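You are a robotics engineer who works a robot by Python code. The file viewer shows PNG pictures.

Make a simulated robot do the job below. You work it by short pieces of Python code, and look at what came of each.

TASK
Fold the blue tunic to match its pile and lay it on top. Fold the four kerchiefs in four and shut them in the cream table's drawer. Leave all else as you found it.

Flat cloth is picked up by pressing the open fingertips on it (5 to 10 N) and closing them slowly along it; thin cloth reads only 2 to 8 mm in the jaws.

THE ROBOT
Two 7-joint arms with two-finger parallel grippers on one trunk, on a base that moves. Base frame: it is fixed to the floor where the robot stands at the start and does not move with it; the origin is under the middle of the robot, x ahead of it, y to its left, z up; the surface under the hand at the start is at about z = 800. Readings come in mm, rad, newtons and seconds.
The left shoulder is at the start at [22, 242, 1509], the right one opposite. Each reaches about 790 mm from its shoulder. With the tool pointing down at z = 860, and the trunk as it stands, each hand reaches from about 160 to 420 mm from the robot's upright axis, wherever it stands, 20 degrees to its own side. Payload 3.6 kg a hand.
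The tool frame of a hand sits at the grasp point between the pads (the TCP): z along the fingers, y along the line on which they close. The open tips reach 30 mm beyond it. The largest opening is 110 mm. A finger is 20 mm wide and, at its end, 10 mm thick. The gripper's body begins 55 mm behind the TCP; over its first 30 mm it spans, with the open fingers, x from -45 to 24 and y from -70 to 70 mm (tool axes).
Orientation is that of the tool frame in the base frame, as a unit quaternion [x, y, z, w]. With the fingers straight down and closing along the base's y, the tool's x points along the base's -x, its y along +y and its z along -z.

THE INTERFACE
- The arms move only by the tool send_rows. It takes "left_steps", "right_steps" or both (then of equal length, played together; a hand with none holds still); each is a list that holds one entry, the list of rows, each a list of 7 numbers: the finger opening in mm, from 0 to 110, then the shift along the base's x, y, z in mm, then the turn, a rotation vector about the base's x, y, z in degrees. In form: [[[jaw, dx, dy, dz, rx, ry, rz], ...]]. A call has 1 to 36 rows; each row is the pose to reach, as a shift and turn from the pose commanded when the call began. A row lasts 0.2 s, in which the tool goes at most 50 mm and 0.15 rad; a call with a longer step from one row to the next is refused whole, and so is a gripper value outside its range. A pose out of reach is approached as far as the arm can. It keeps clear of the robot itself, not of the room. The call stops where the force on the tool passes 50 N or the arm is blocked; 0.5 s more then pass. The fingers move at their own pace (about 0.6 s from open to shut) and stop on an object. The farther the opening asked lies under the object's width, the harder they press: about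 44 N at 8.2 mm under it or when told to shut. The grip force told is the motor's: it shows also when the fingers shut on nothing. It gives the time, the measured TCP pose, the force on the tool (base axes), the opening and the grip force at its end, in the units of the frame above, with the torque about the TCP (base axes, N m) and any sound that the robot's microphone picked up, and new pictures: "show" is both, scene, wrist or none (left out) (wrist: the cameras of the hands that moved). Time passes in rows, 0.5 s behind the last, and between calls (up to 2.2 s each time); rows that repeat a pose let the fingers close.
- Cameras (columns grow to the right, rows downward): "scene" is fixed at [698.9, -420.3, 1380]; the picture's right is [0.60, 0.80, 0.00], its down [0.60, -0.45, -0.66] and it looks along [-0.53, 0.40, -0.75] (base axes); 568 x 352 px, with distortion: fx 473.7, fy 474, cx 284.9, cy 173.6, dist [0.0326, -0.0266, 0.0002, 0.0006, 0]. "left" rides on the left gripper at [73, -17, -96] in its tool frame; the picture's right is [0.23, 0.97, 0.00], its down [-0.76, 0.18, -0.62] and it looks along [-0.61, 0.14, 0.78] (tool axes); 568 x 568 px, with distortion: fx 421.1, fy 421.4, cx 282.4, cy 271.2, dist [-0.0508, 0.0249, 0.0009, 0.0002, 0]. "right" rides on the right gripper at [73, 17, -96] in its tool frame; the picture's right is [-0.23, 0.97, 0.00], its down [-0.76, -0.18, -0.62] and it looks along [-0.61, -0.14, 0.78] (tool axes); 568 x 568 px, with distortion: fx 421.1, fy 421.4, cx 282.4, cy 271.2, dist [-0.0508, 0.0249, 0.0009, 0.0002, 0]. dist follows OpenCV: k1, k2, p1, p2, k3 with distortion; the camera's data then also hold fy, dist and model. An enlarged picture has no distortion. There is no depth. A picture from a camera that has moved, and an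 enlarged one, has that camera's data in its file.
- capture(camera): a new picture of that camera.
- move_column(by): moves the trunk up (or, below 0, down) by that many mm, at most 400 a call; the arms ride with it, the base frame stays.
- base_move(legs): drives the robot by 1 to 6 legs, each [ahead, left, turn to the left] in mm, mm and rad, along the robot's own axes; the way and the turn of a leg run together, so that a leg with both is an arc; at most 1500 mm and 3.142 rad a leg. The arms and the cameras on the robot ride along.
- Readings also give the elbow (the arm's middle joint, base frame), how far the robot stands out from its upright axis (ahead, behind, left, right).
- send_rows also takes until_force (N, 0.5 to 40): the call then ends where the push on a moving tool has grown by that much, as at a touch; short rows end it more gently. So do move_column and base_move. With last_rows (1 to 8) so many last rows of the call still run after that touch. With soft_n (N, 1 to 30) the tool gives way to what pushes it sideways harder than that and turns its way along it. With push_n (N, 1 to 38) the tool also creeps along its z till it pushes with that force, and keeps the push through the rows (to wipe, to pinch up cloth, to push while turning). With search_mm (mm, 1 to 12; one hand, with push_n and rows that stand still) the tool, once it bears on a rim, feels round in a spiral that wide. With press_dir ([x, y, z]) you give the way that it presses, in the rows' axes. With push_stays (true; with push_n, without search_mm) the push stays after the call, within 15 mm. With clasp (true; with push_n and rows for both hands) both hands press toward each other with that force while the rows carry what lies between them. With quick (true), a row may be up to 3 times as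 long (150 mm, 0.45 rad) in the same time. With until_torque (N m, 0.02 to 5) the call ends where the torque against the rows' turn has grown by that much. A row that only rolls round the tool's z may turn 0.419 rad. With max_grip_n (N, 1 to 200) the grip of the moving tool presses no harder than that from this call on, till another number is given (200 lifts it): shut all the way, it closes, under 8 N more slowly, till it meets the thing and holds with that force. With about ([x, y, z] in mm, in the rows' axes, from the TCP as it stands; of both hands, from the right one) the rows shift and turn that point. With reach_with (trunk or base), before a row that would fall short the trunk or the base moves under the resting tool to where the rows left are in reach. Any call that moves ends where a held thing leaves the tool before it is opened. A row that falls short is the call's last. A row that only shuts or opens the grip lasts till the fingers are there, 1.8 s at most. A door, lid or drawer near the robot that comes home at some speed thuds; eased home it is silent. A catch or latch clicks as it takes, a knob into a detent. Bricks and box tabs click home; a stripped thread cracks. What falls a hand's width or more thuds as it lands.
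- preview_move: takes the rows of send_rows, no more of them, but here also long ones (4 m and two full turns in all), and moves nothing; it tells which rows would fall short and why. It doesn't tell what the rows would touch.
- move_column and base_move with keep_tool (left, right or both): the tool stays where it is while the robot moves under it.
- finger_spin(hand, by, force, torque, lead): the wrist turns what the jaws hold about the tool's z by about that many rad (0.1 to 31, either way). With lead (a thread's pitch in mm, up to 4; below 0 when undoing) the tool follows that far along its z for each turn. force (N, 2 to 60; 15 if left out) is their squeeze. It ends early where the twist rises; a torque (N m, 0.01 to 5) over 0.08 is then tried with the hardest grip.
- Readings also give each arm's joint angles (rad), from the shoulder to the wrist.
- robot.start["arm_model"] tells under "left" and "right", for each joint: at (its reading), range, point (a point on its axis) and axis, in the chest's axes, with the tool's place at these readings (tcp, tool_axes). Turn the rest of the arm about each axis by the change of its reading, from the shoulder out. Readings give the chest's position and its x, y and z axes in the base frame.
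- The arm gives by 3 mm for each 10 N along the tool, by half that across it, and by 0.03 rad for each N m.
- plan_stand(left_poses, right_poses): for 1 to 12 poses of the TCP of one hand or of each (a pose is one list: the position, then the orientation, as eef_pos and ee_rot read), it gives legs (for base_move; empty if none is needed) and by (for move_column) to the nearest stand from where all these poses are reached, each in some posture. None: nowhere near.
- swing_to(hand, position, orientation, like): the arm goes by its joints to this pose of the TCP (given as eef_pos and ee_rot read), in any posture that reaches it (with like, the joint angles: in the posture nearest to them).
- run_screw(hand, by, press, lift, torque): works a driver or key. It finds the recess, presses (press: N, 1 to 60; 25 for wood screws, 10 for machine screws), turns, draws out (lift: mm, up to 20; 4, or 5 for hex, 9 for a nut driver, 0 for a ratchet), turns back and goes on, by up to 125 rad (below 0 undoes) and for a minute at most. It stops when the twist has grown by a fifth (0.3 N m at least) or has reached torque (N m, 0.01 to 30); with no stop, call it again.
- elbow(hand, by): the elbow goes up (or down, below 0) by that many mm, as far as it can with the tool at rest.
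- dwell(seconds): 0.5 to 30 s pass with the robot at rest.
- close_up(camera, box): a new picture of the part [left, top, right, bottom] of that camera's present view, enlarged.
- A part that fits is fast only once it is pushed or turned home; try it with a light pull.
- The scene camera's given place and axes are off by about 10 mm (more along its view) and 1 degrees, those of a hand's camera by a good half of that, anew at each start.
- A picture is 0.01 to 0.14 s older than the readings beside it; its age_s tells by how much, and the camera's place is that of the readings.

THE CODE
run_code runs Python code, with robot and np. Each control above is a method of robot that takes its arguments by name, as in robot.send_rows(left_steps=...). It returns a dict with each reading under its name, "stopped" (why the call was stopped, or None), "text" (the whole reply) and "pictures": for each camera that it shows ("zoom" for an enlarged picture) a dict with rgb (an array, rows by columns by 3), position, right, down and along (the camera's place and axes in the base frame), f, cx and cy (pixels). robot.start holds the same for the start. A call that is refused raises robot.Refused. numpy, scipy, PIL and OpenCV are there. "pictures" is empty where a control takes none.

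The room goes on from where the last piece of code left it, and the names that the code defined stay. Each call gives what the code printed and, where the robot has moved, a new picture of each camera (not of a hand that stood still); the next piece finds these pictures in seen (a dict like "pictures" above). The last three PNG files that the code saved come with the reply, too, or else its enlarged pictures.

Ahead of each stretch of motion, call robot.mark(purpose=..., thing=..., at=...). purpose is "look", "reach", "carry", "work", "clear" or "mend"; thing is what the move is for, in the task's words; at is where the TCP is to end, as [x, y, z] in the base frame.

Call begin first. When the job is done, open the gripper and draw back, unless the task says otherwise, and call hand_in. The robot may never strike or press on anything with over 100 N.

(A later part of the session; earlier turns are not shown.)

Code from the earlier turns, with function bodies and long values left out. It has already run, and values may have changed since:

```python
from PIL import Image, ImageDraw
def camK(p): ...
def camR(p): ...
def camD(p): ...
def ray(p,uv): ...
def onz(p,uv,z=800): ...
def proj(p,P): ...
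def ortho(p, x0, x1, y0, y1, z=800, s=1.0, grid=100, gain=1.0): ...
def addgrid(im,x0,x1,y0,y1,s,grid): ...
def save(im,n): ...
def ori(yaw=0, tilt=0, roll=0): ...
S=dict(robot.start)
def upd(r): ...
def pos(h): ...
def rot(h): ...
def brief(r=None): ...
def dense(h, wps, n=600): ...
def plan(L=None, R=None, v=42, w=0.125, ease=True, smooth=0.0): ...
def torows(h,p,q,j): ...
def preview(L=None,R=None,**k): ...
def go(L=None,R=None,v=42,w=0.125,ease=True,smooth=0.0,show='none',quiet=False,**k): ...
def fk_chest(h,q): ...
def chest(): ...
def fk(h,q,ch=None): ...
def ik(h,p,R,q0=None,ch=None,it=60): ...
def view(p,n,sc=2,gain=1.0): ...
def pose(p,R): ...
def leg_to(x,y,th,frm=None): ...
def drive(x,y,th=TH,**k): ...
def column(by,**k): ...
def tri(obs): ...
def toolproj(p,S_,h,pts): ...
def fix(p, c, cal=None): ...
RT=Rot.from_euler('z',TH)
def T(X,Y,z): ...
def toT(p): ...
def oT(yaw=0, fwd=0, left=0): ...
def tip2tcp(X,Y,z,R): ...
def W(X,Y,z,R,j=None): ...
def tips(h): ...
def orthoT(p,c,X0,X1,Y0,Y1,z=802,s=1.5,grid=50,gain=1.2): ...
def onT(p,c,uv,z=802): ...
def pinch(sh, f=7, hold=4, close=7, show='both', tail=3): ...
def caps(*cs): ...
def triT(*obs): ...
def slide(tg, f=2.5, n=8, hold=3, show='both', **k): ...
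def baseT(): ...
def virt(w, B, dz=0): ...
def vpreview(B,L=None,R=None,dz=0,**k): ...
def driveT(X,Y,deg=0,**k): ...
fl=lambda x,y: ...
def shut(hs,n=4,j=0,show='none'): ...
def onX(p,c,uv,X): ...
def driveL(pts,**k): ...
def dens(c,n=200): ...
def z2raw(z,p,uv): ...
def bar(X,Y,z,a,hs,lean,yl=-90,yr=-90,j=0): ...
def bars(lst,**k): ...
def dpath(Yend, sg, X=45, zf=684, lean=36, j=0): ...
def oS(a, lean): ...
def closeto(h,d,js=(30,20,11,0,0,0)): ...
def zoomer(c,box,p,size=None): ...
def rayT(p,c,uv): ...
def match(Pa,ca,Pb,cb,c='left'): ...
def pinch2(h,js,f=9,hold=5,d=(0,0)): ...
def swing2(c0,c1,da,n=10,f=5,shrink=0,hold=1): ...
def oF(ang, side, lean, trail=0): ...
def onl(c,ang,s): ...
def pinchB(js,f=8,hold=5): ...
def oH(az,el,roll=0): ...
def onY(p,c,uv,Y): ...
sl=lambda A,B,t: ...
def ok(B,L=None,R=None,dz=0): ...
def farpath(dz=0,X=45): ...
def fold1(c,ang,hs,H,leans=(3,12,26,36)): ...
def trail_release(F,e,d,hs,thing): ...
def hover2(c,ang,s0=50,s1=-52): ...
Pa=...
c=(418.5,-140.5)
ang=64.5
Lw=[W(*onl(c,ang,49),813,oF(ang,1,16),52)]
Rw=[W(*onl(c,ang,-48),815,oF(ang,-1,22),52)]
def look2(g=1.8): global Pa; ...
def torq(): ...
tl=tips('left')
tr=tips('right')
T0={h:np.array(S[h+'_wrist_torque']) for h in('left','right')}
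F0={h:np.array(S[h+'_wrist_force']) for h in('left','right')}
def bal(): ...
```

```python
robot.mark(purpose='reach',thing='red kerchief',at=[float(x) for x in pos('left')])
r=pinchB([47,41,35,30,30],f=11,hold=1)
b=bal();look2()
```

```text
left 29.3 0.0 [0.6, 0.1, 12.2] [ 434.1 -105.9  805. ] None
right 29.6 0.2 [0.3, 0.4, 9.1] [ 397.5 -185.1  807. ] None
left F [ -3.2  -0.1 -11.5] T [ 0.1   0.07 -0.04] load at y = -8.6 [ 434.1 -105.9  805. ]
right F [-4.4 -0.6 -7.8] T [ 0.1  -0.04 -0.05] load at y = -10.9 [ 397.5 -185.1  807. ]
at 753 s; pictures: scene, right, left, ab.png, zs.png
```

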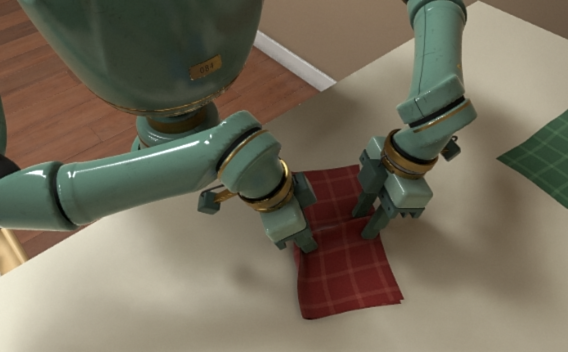

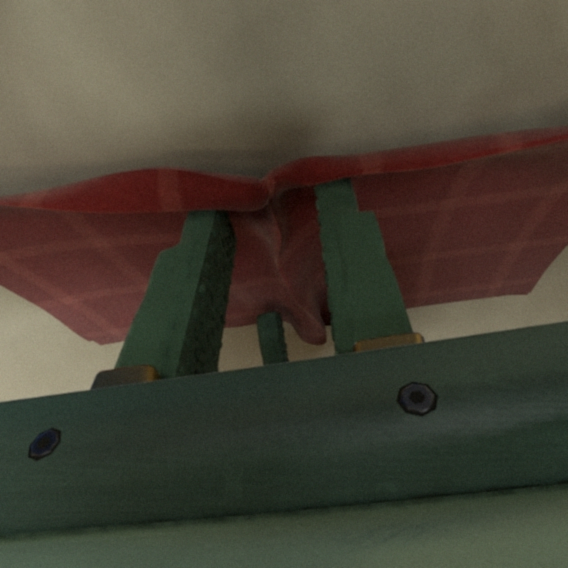

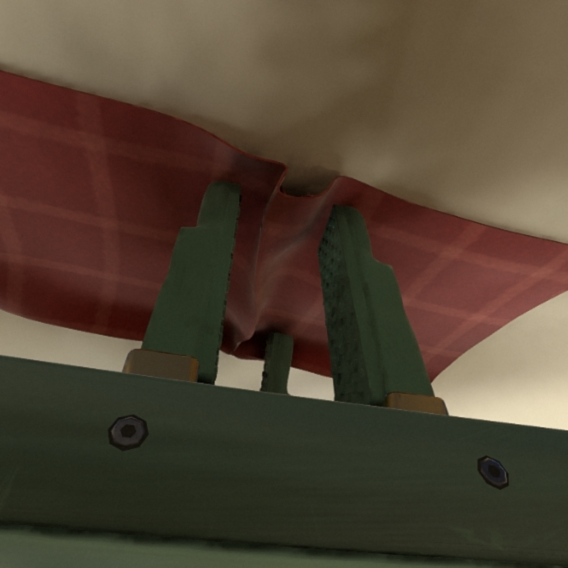

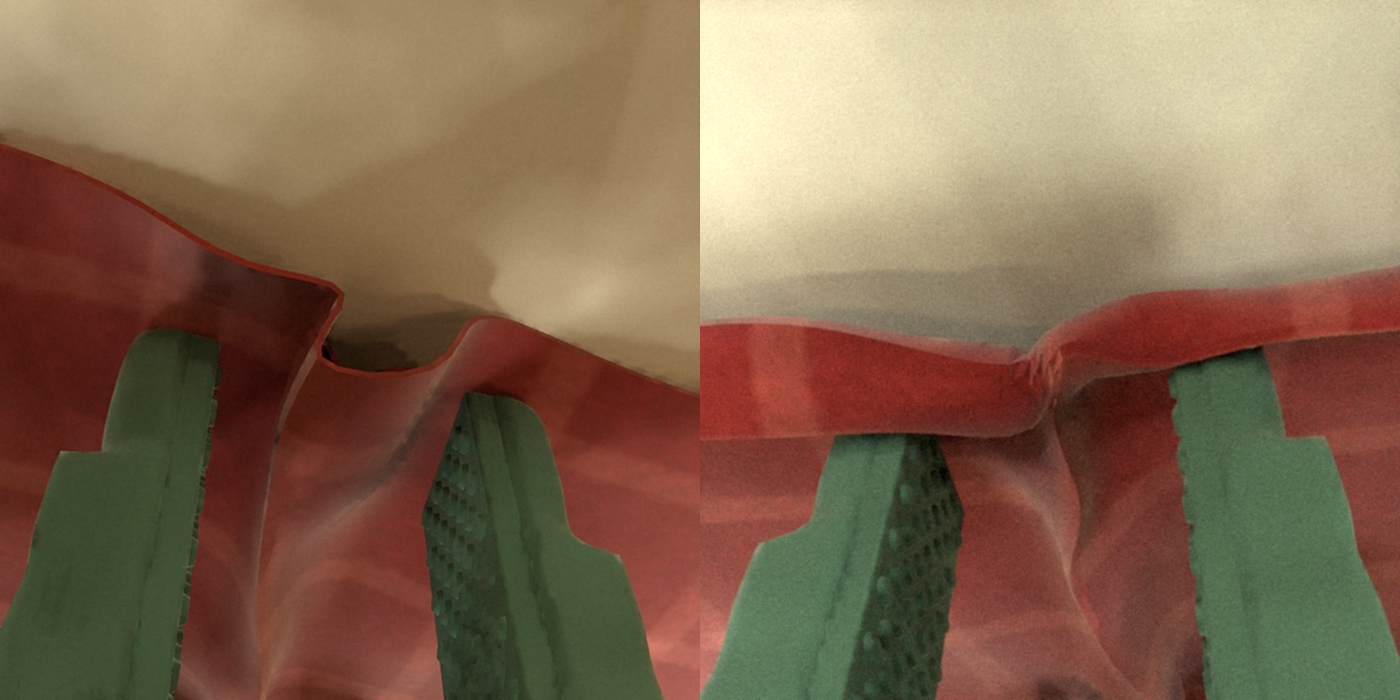

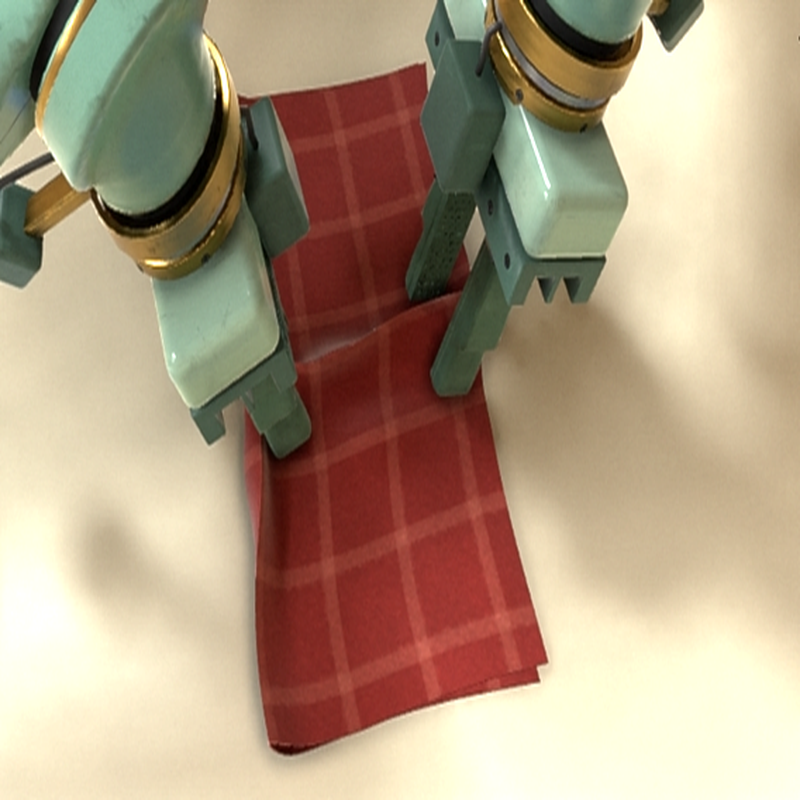

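```python
r=pinchB([24,17,10,0,0,0],f=11,hold=1)
tl,tr=tips('left'),tips('right');Rl,Rr=rot('left'),rot('right')
robot.mark(purpose='work',thing='red kerchief',at=[float(x) for x in W(tr[0],tr[1],895,Rr)[0]])
r=go(L=[W(tl[0],tl[1],840,Rl,0)],R=[W(tr[0],tr[1],841,Rr,0)],v=14,quiet=True)
print(S['left_opening'],S['left_grasp_force'],S['right_opening'],S['right_grasp_force']);look2()
```

```text
left 7.8 38.5 [0.1, -1.1, 11.4] [ 434.2 -106.2  805. ] None
right 2.6 13.2 [-0.4, -1.3, 11.6] [ 397.6 -184.9  806.9] None
7.8 37.6 2.3 12.7
at 761 s; pictures: scene, right, left, ab.png, zs.png
```

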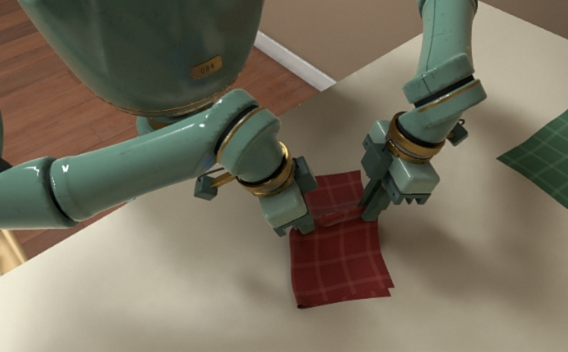

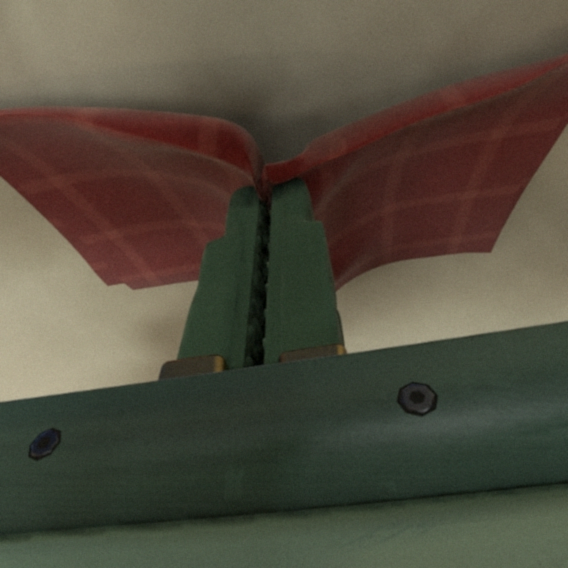

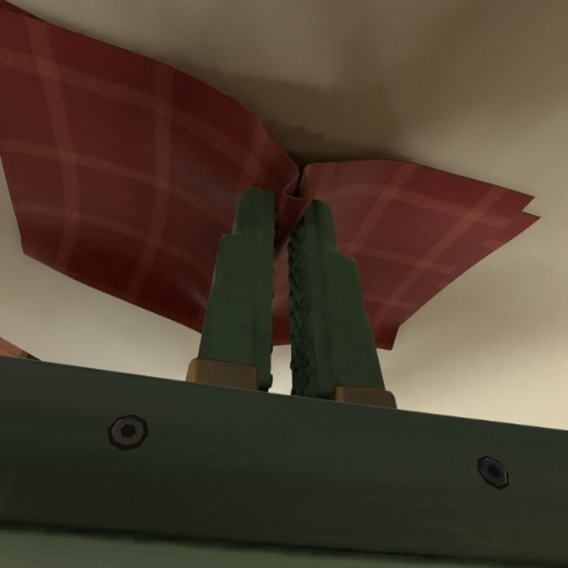

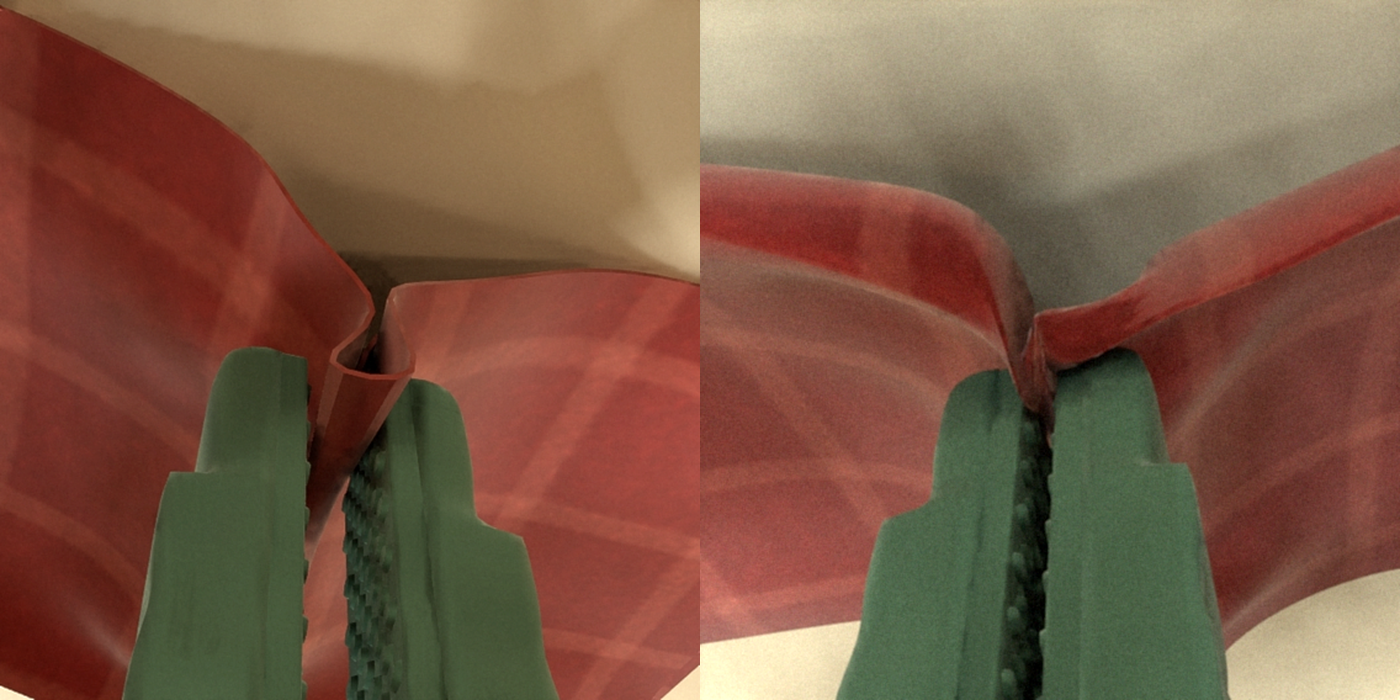

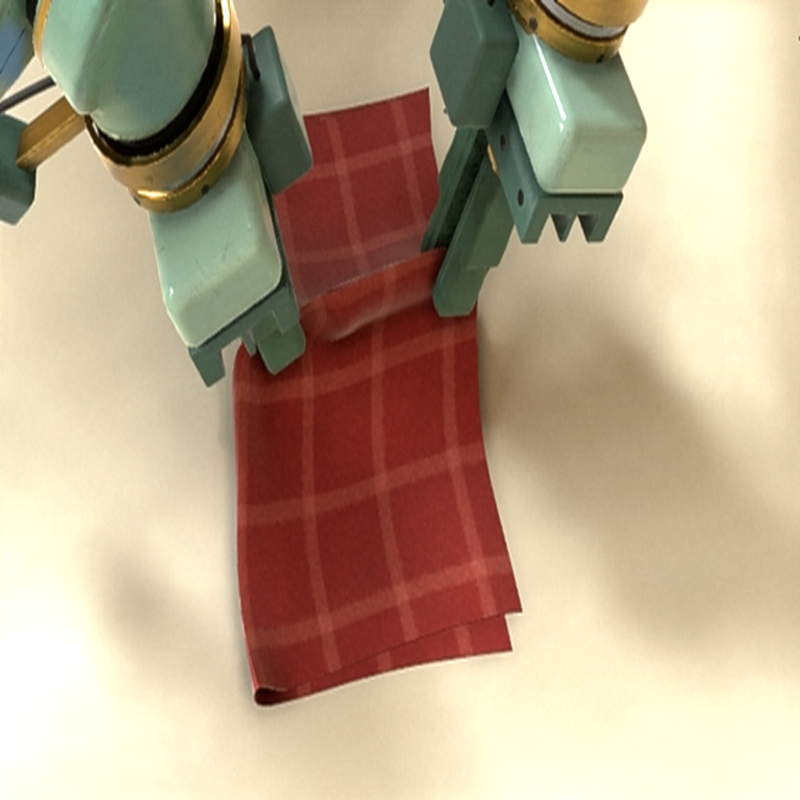

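```python
r=go(L=[W(tl[0],tl[1],894,Rl,0)],R=[W(tr[0],tr[1],895,Rr,0)],v=18,quiet=True)
print(S['left_opening'],S['right_opening'])
Lw=[W(tl[0],tl[1],894,oF(ang-1,1,23),0),W(tl[0],tl[1],894,oF(ang-1,1,31),0)]
Rw=[W(*onl(c,ang,-39),890,oF(ang,-1,20),44),W(*onl(c,ang,-8),861,oF(ang,-1,14),62)]
pv=preview(L=Lw,R=Rw)
if 'every row' in pv['text']:
    r=go(L=Lw,R=Rw,v=16,w=0.08,ease=False,quiet=True)
    Pa=caps()
    zs,fs=zoomer('scene',[260,150,440,330],Pa['scene'],(700,700))
    im=np.hstack([Pa['left']['rgb'],Pa['right']['rgb']]);Image.fromarray(np.clip(im*1.8,0,255).astype(np.uint8)).save('ab.png')
    Image.fromarray(np.clip(zs['rgb']*1.7,0,255).astype(np.uint8)).resize((700,700),Image.LANCZOS).save('zs.png');print(r['stopped'],S['right_wrist_force'],S['left_wrist_force'])
```

```text
7.8 2.3
2 rows: every row is in reach
None [-0.1, -0.4, 0.8] [0.5, -0.4, 0.0]
at 764 s; pictures: scene, right, left, ab.png, zs.png
```

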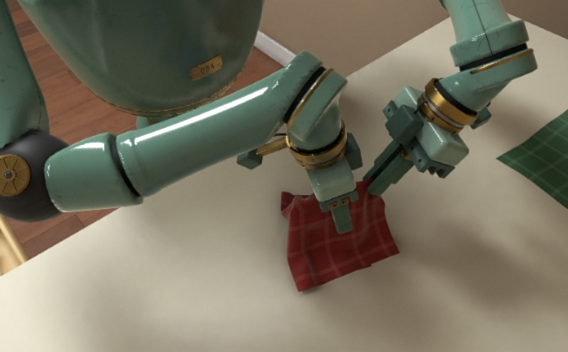

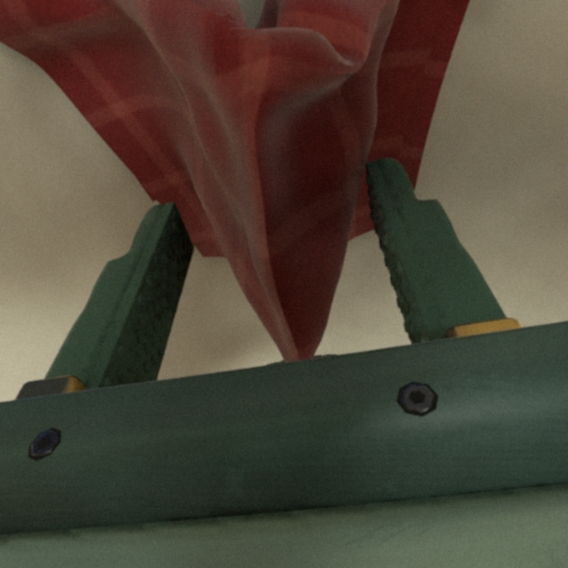

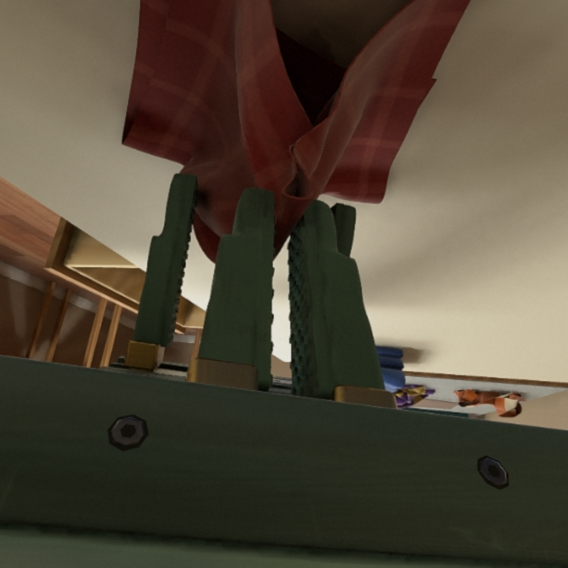

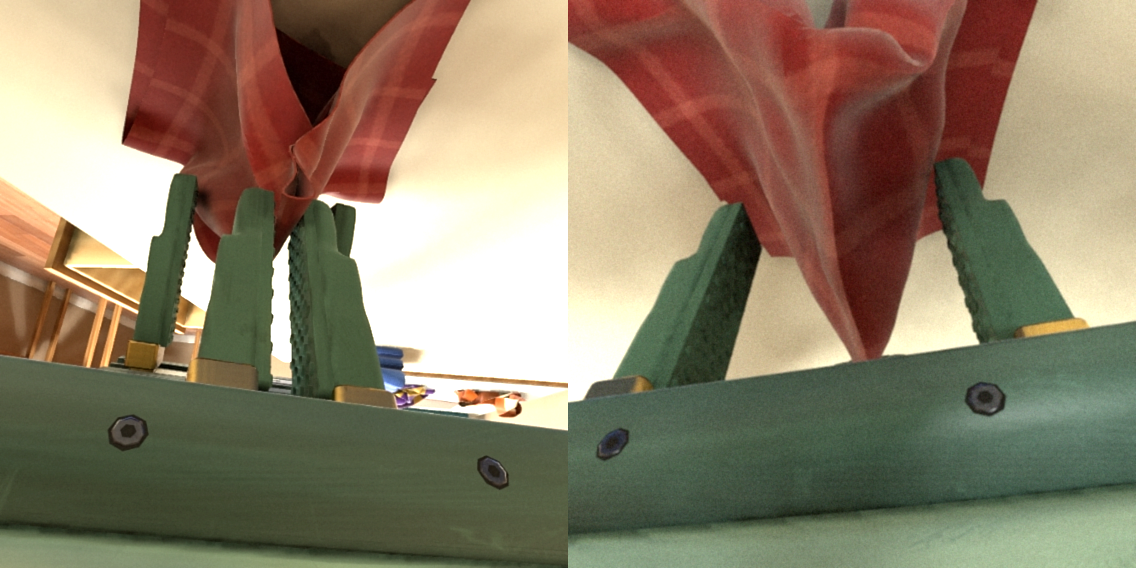

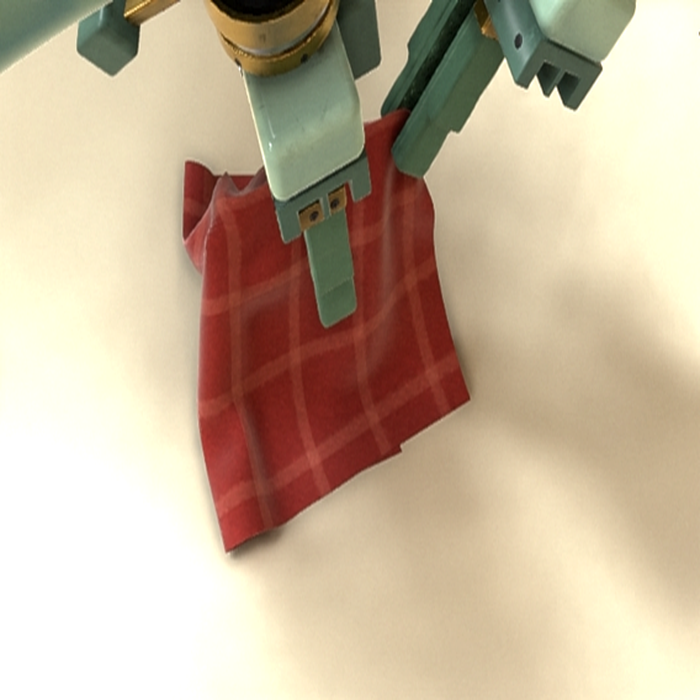

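```python
Pa=caps()
zl,flz=zoomer('left',[150,0,450,300],Pa['left'],(1100,1100))
Image.fromarray(np.clip(255*(zl['rgb']/255.)**0.55,0,255).astype(np.uint8)).resize((1100,1100),Image.LANCZOS).save('zl.png')
zr,fr=zoomer('right',[80,0,480,400],Pa['right'],(1000,1000))
Image.fromarray(np.clip(255*(zr['rgb']/255.)**0.55,0,255).astype(np.uint8)).resize((1000,1000),Image.LANCZOS).save('zr.png')
zs,fs=zoomer('scene',[270,170,410,310],Pa['scene'],(1000,1000))
Image.fromarray(np.clip(255*(zs['rgb']/255.)**0.6,0,255).astype(np.uint8)).resize((1000,1000),Image.LANCZOS).save('zs.png');print(S['left_opening'])
```

```text
7.8
at 764 s; pictures: zl.png, zr.png, zs.png
```

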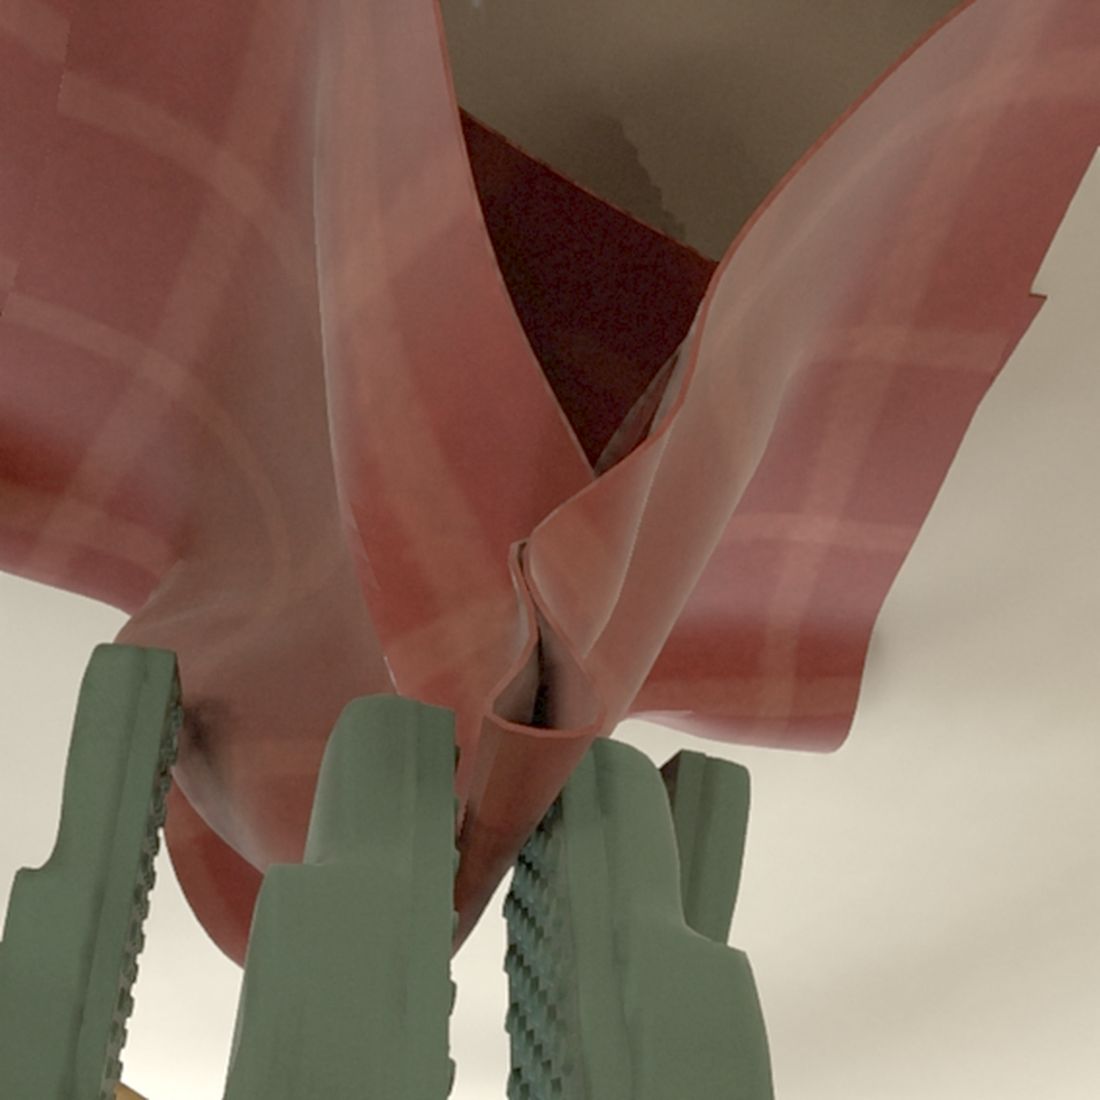

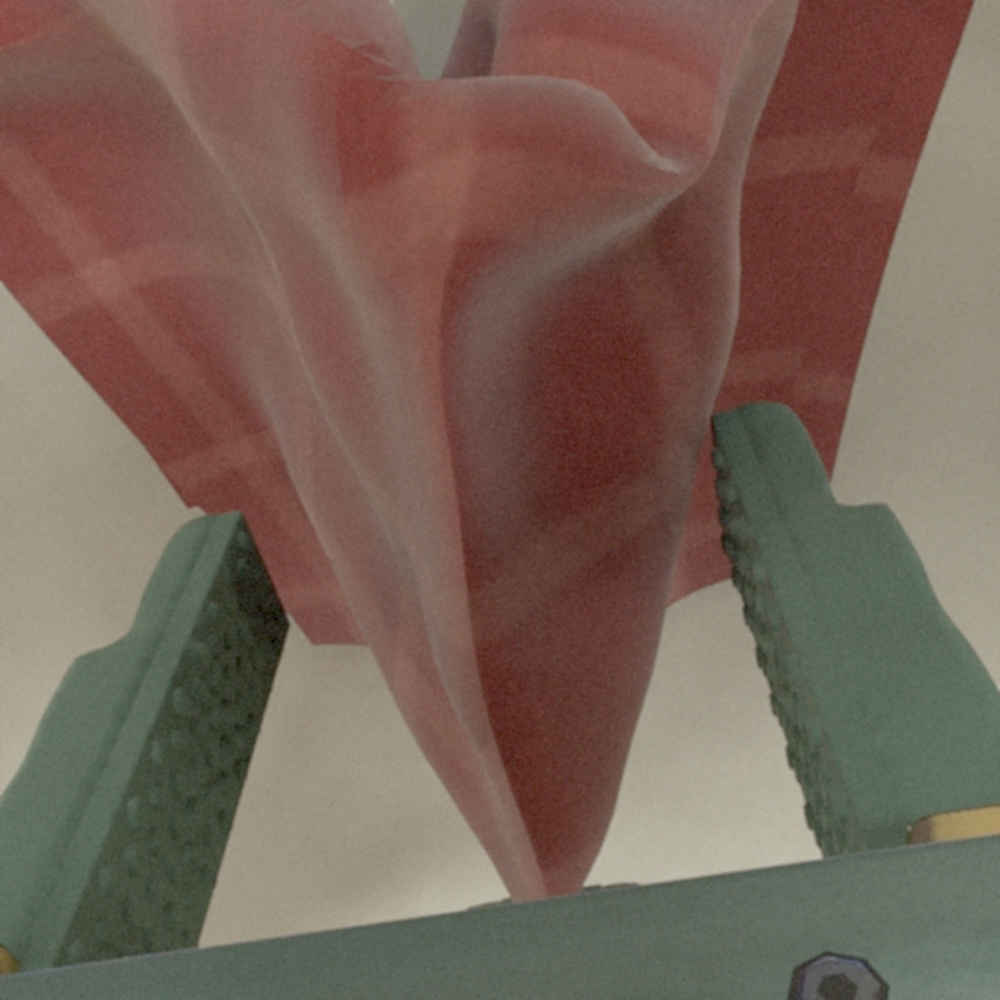

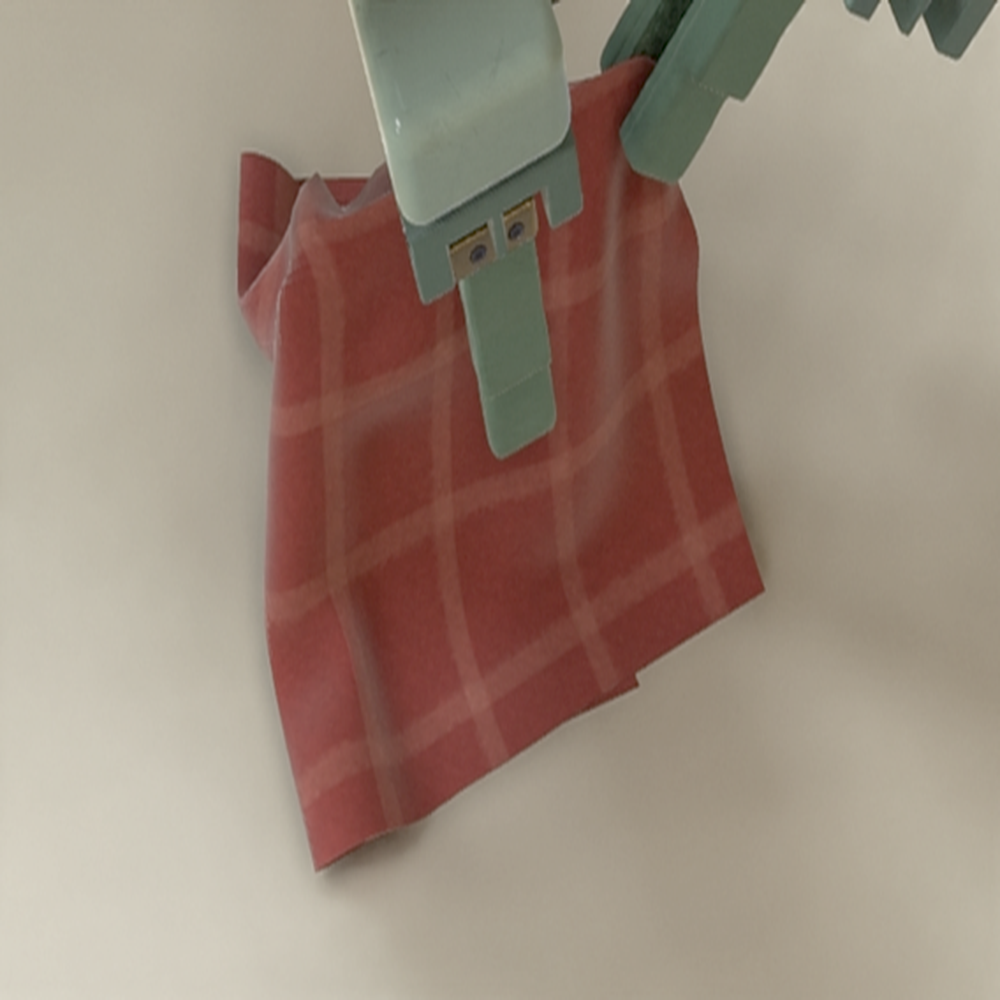

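```python
tl=tips('left');tr=tips('right')
Lw=[W(tl[0],tl[1],900,oF(ang,1,31),0),W(430,-130,980,oF(75,1,22),0),W(425,-190,1135,oF(90,1,20),0)]
Rw=[W(*onl(c,ang,-40),925,oF(ang,-1,20),62),W(375,-300,960,oF(78,-1,30),50),W(400,-400,950,oF(90,-1,35),36)]
pv=preview(L=Lw,R=Rw)
robot.mark(purpose='mend',thing='red kerchief',at=[float(x) for x in Lw[-1][0]])
if 'every row' in pv['text']:
    r=go(L=Lw,R=Rw,v=32,smooth=0.6)
```

```text
10 rows: every row is in reach
t 767.6 stopped: None
  left [435.5, -154.3, 1163.3] zxy [-86.8  -0.4 -20.2] open 2.3 F [0.5, -0.3, -0.1] q [1.782, 0.244, -1.271, 1.532, 2.344, -1.885, 0.365]
  right [424.1, -393.3, 974.8] zxy [ 93.2  -0.1 -35.2] open 37.1 F [-0.5, 0.1, 0.7] q [0.728, 1.021, -0.569, 1.836, 2.224, -1.752, -0.473]
  base [-36.6, -146.9, 0.052] chest [10.7, -145.4, 1215.0] col [-328.0, 435.0]
  | left joints allow a turn about the tool's z of: [4.014, -3.316]
  | right joints allow a turn about the tool's z of: [3.665, -3.142]
at 768 s; pictures: scene, right, left
```

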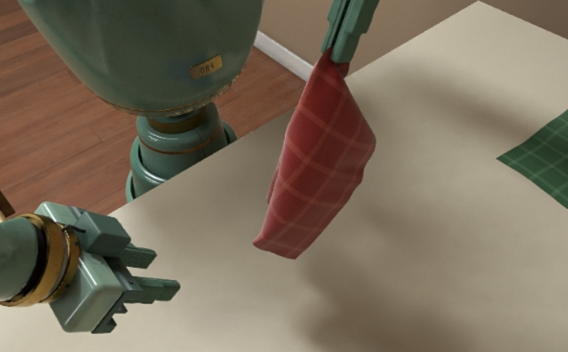

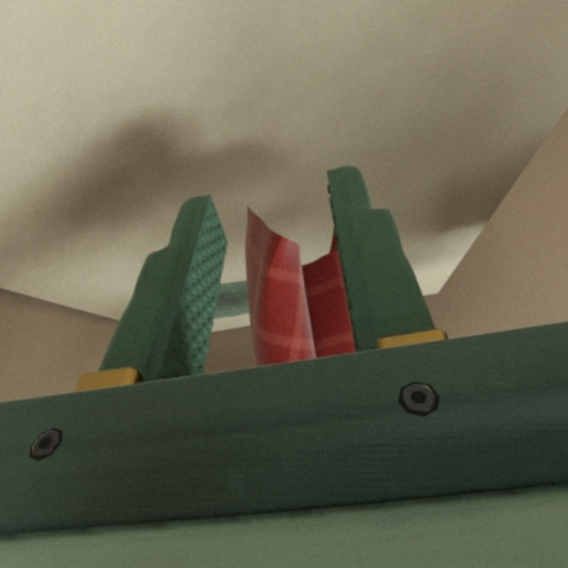

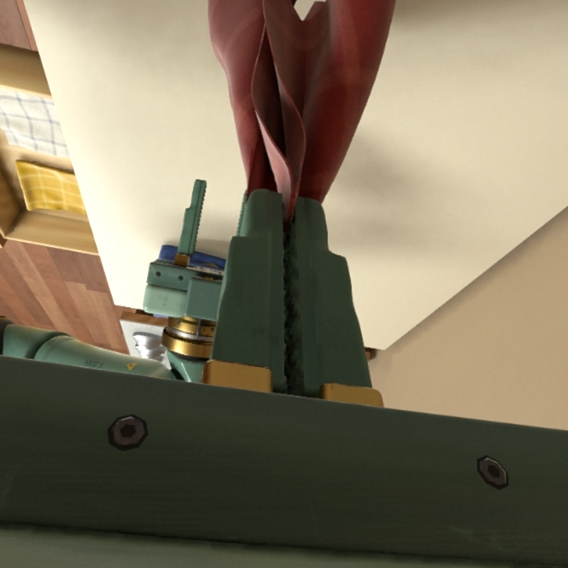

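```python
Pa=caps()
def gam(a,g=0.65): return np.clip(255*(a/255.)**g,0,255).astype(np.uint8)
zs,fs=zoomer('scene',[180,0,460,280],Pa['scene'],(1000,1000))
Image.fromarray(gam(zs['rgb'])).resize((1000,1000),Image.LANCZOS).save('zs.png')
Image.fromarray(gam(np.hstack([Pa['left']['rgb'],Pa['right']['rgb']]))).save('ab.png')
```

```text
at 769 s; pictures: zs.png, ab.png
```

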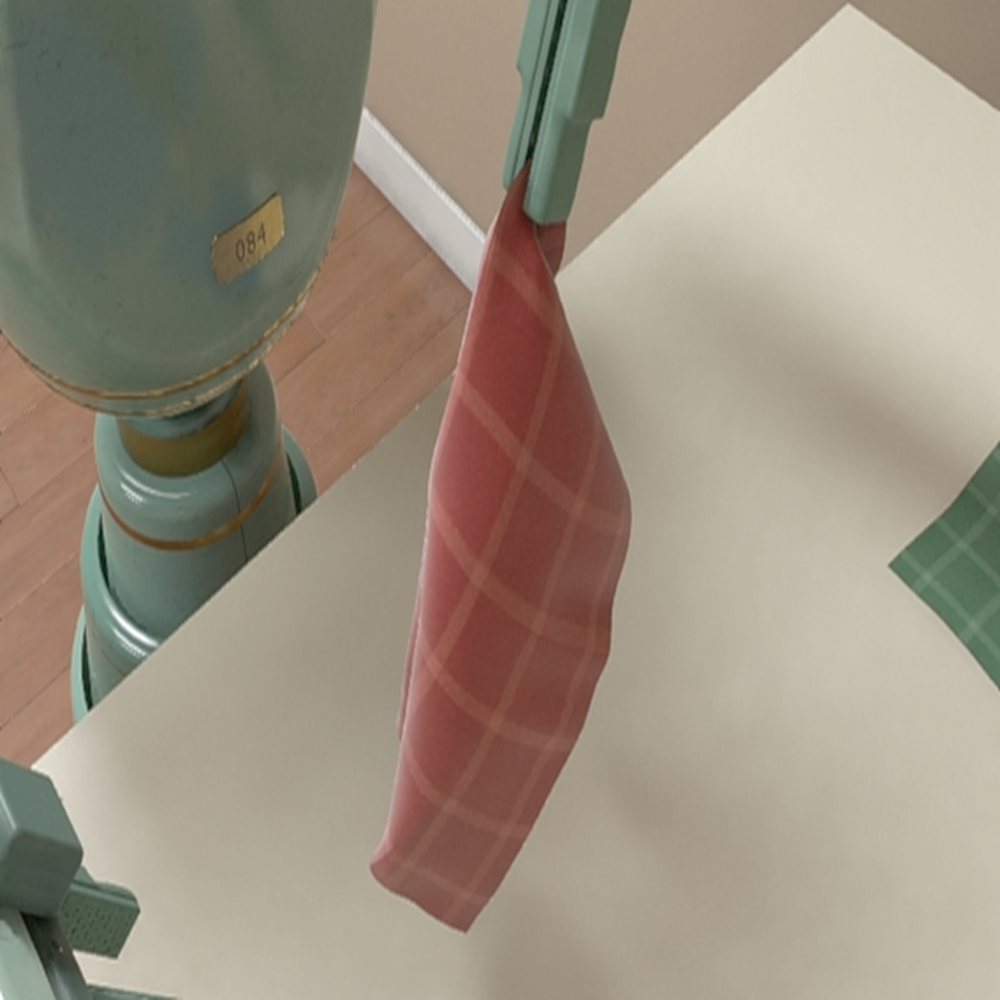

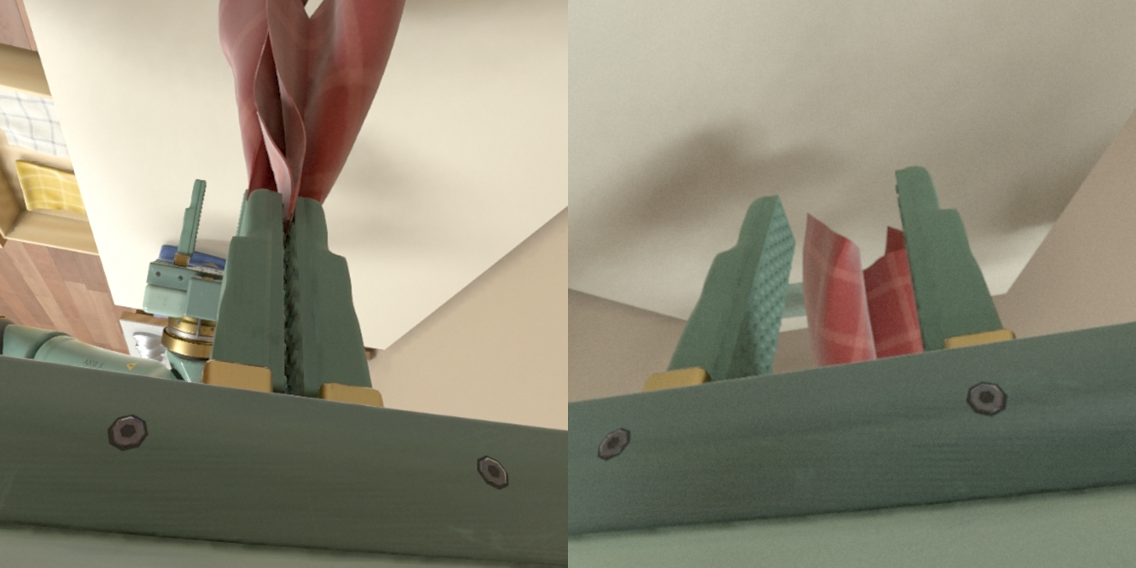

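```python
Lw=[W(425,-165,1090,oF(90,1,20),0),W(425,-60,975,oF(90,1,24),0),W(425,50,865,oF(90,1,26),0),W(425,85,840,oF(90,1,26),0)]
Rw=[W(402,-400,950,oF(90,-1,32),36),W(408,-370,950,oF(90,-1,22),36),W(415,-310,940,oF(90,-1,10),36),W(418,-280,930,oF(90,-1,5),36)]
pv=preview(L=Lw,R=Rw)
if 'every row' in pv['text']:
    r=go(L=Lw,R=Rw,v=30,smooth=0.6)
    Pa=caps()
    zs,fs=zoomer('scene',[240,60,500,320],Pa['scene'],(1000,1000))
    Image.fromarray(gam(zs['rgb'])).resize((1000,1000),Image.LANCZOS).save('zs.png')
    Image.fromarray(gam(orthoT(Pa['right'],'right',280,570,-300,0,z=804,s=3,grid=50,gain=1.0))).save('o.png')
```

```text
11 rows: every row is in reach
t 773.1 stopped: None
  left [417.7, 124.0, 866.8] zxy [-86.8   0.  -25.8] open 2.3 F [0.5, -0.6, 0.2] q [0.927, 0.942, -1.068, 1.674, 1.925, -1.431, -0.606]
  right [433.9, -257.4, 959.4] zxy [93.5 -0.4 -4.8] open 37.1 F [-0.4, -0.2, 0.7] q [1.185, 0.581, -1.115, 1.84, 1.981, -2.164, 0.297]
  base [-36.6, -146.9, 0.052] chest [10.9, -145.7, 1214.4] col [-328.0, 435.0]
  | left joints allow a turn about the tool's z of: [2.443, -3.665]
  | right joints allow a turn about the tool's z of: [2.793, -3.665]
at 773 s; pictures: scene, right, left, zs.png, o.png
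```

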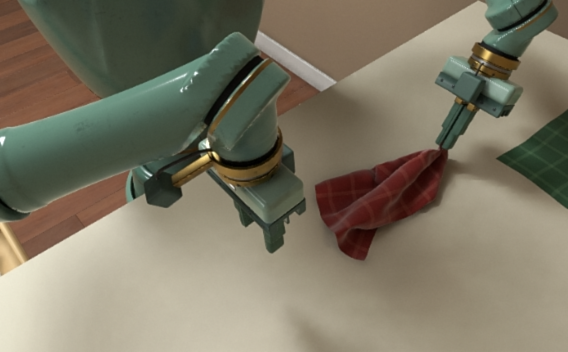

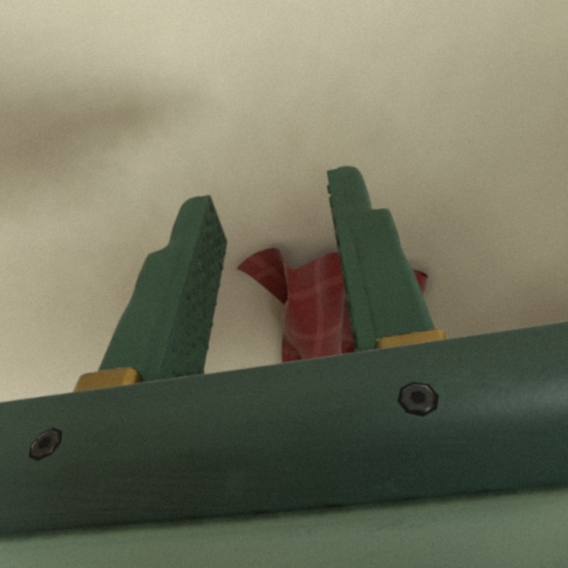

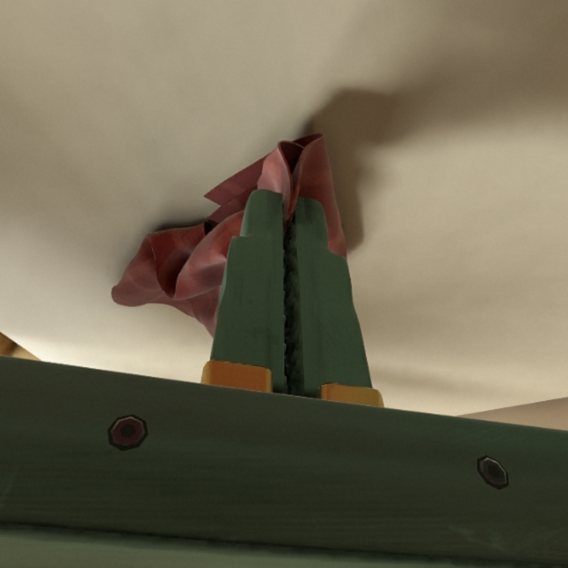

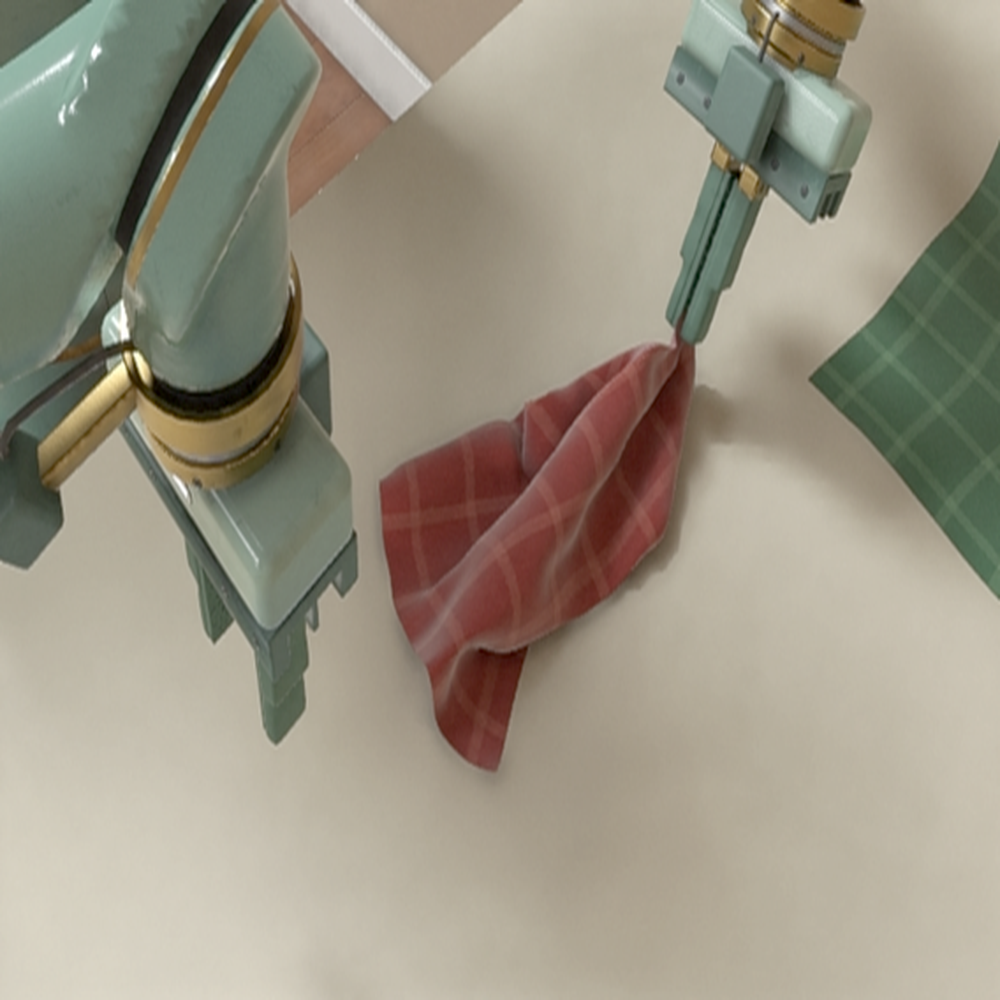

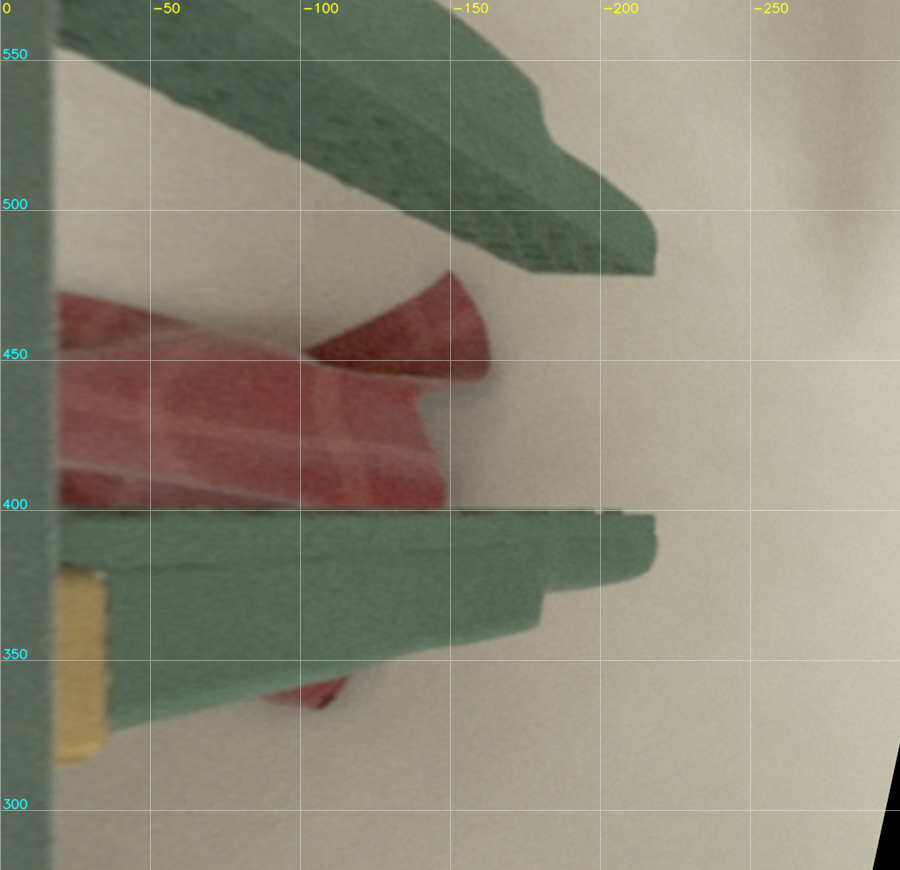

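```python
robot.mark(purpose='mend',thing='red kerchief',at=[float(x) for x in T(382,-120,833)])
r=go(R=[W(385,-175,868,oT(75,0,4),36)],v=34,quiet=True)
Pa=caps('right','scene')
zr,fr=zoomer('right',[40,60,500,400],Pa['right'],(1380,1020))
Image.fromarray(gam(zr['rgb'],0.6)).resize((1380,1020),Image.LANCZOS).save('zr.png')
Image.fromarray(gam(orthoT(Pa['right'],'right',300,510,-210,-20,z=808,s=4.5,grid=25,gain=1.0),0.6)).save('o.png')
```

```text
at 775 s; pictures: scene, right, zr.png, o.png
```

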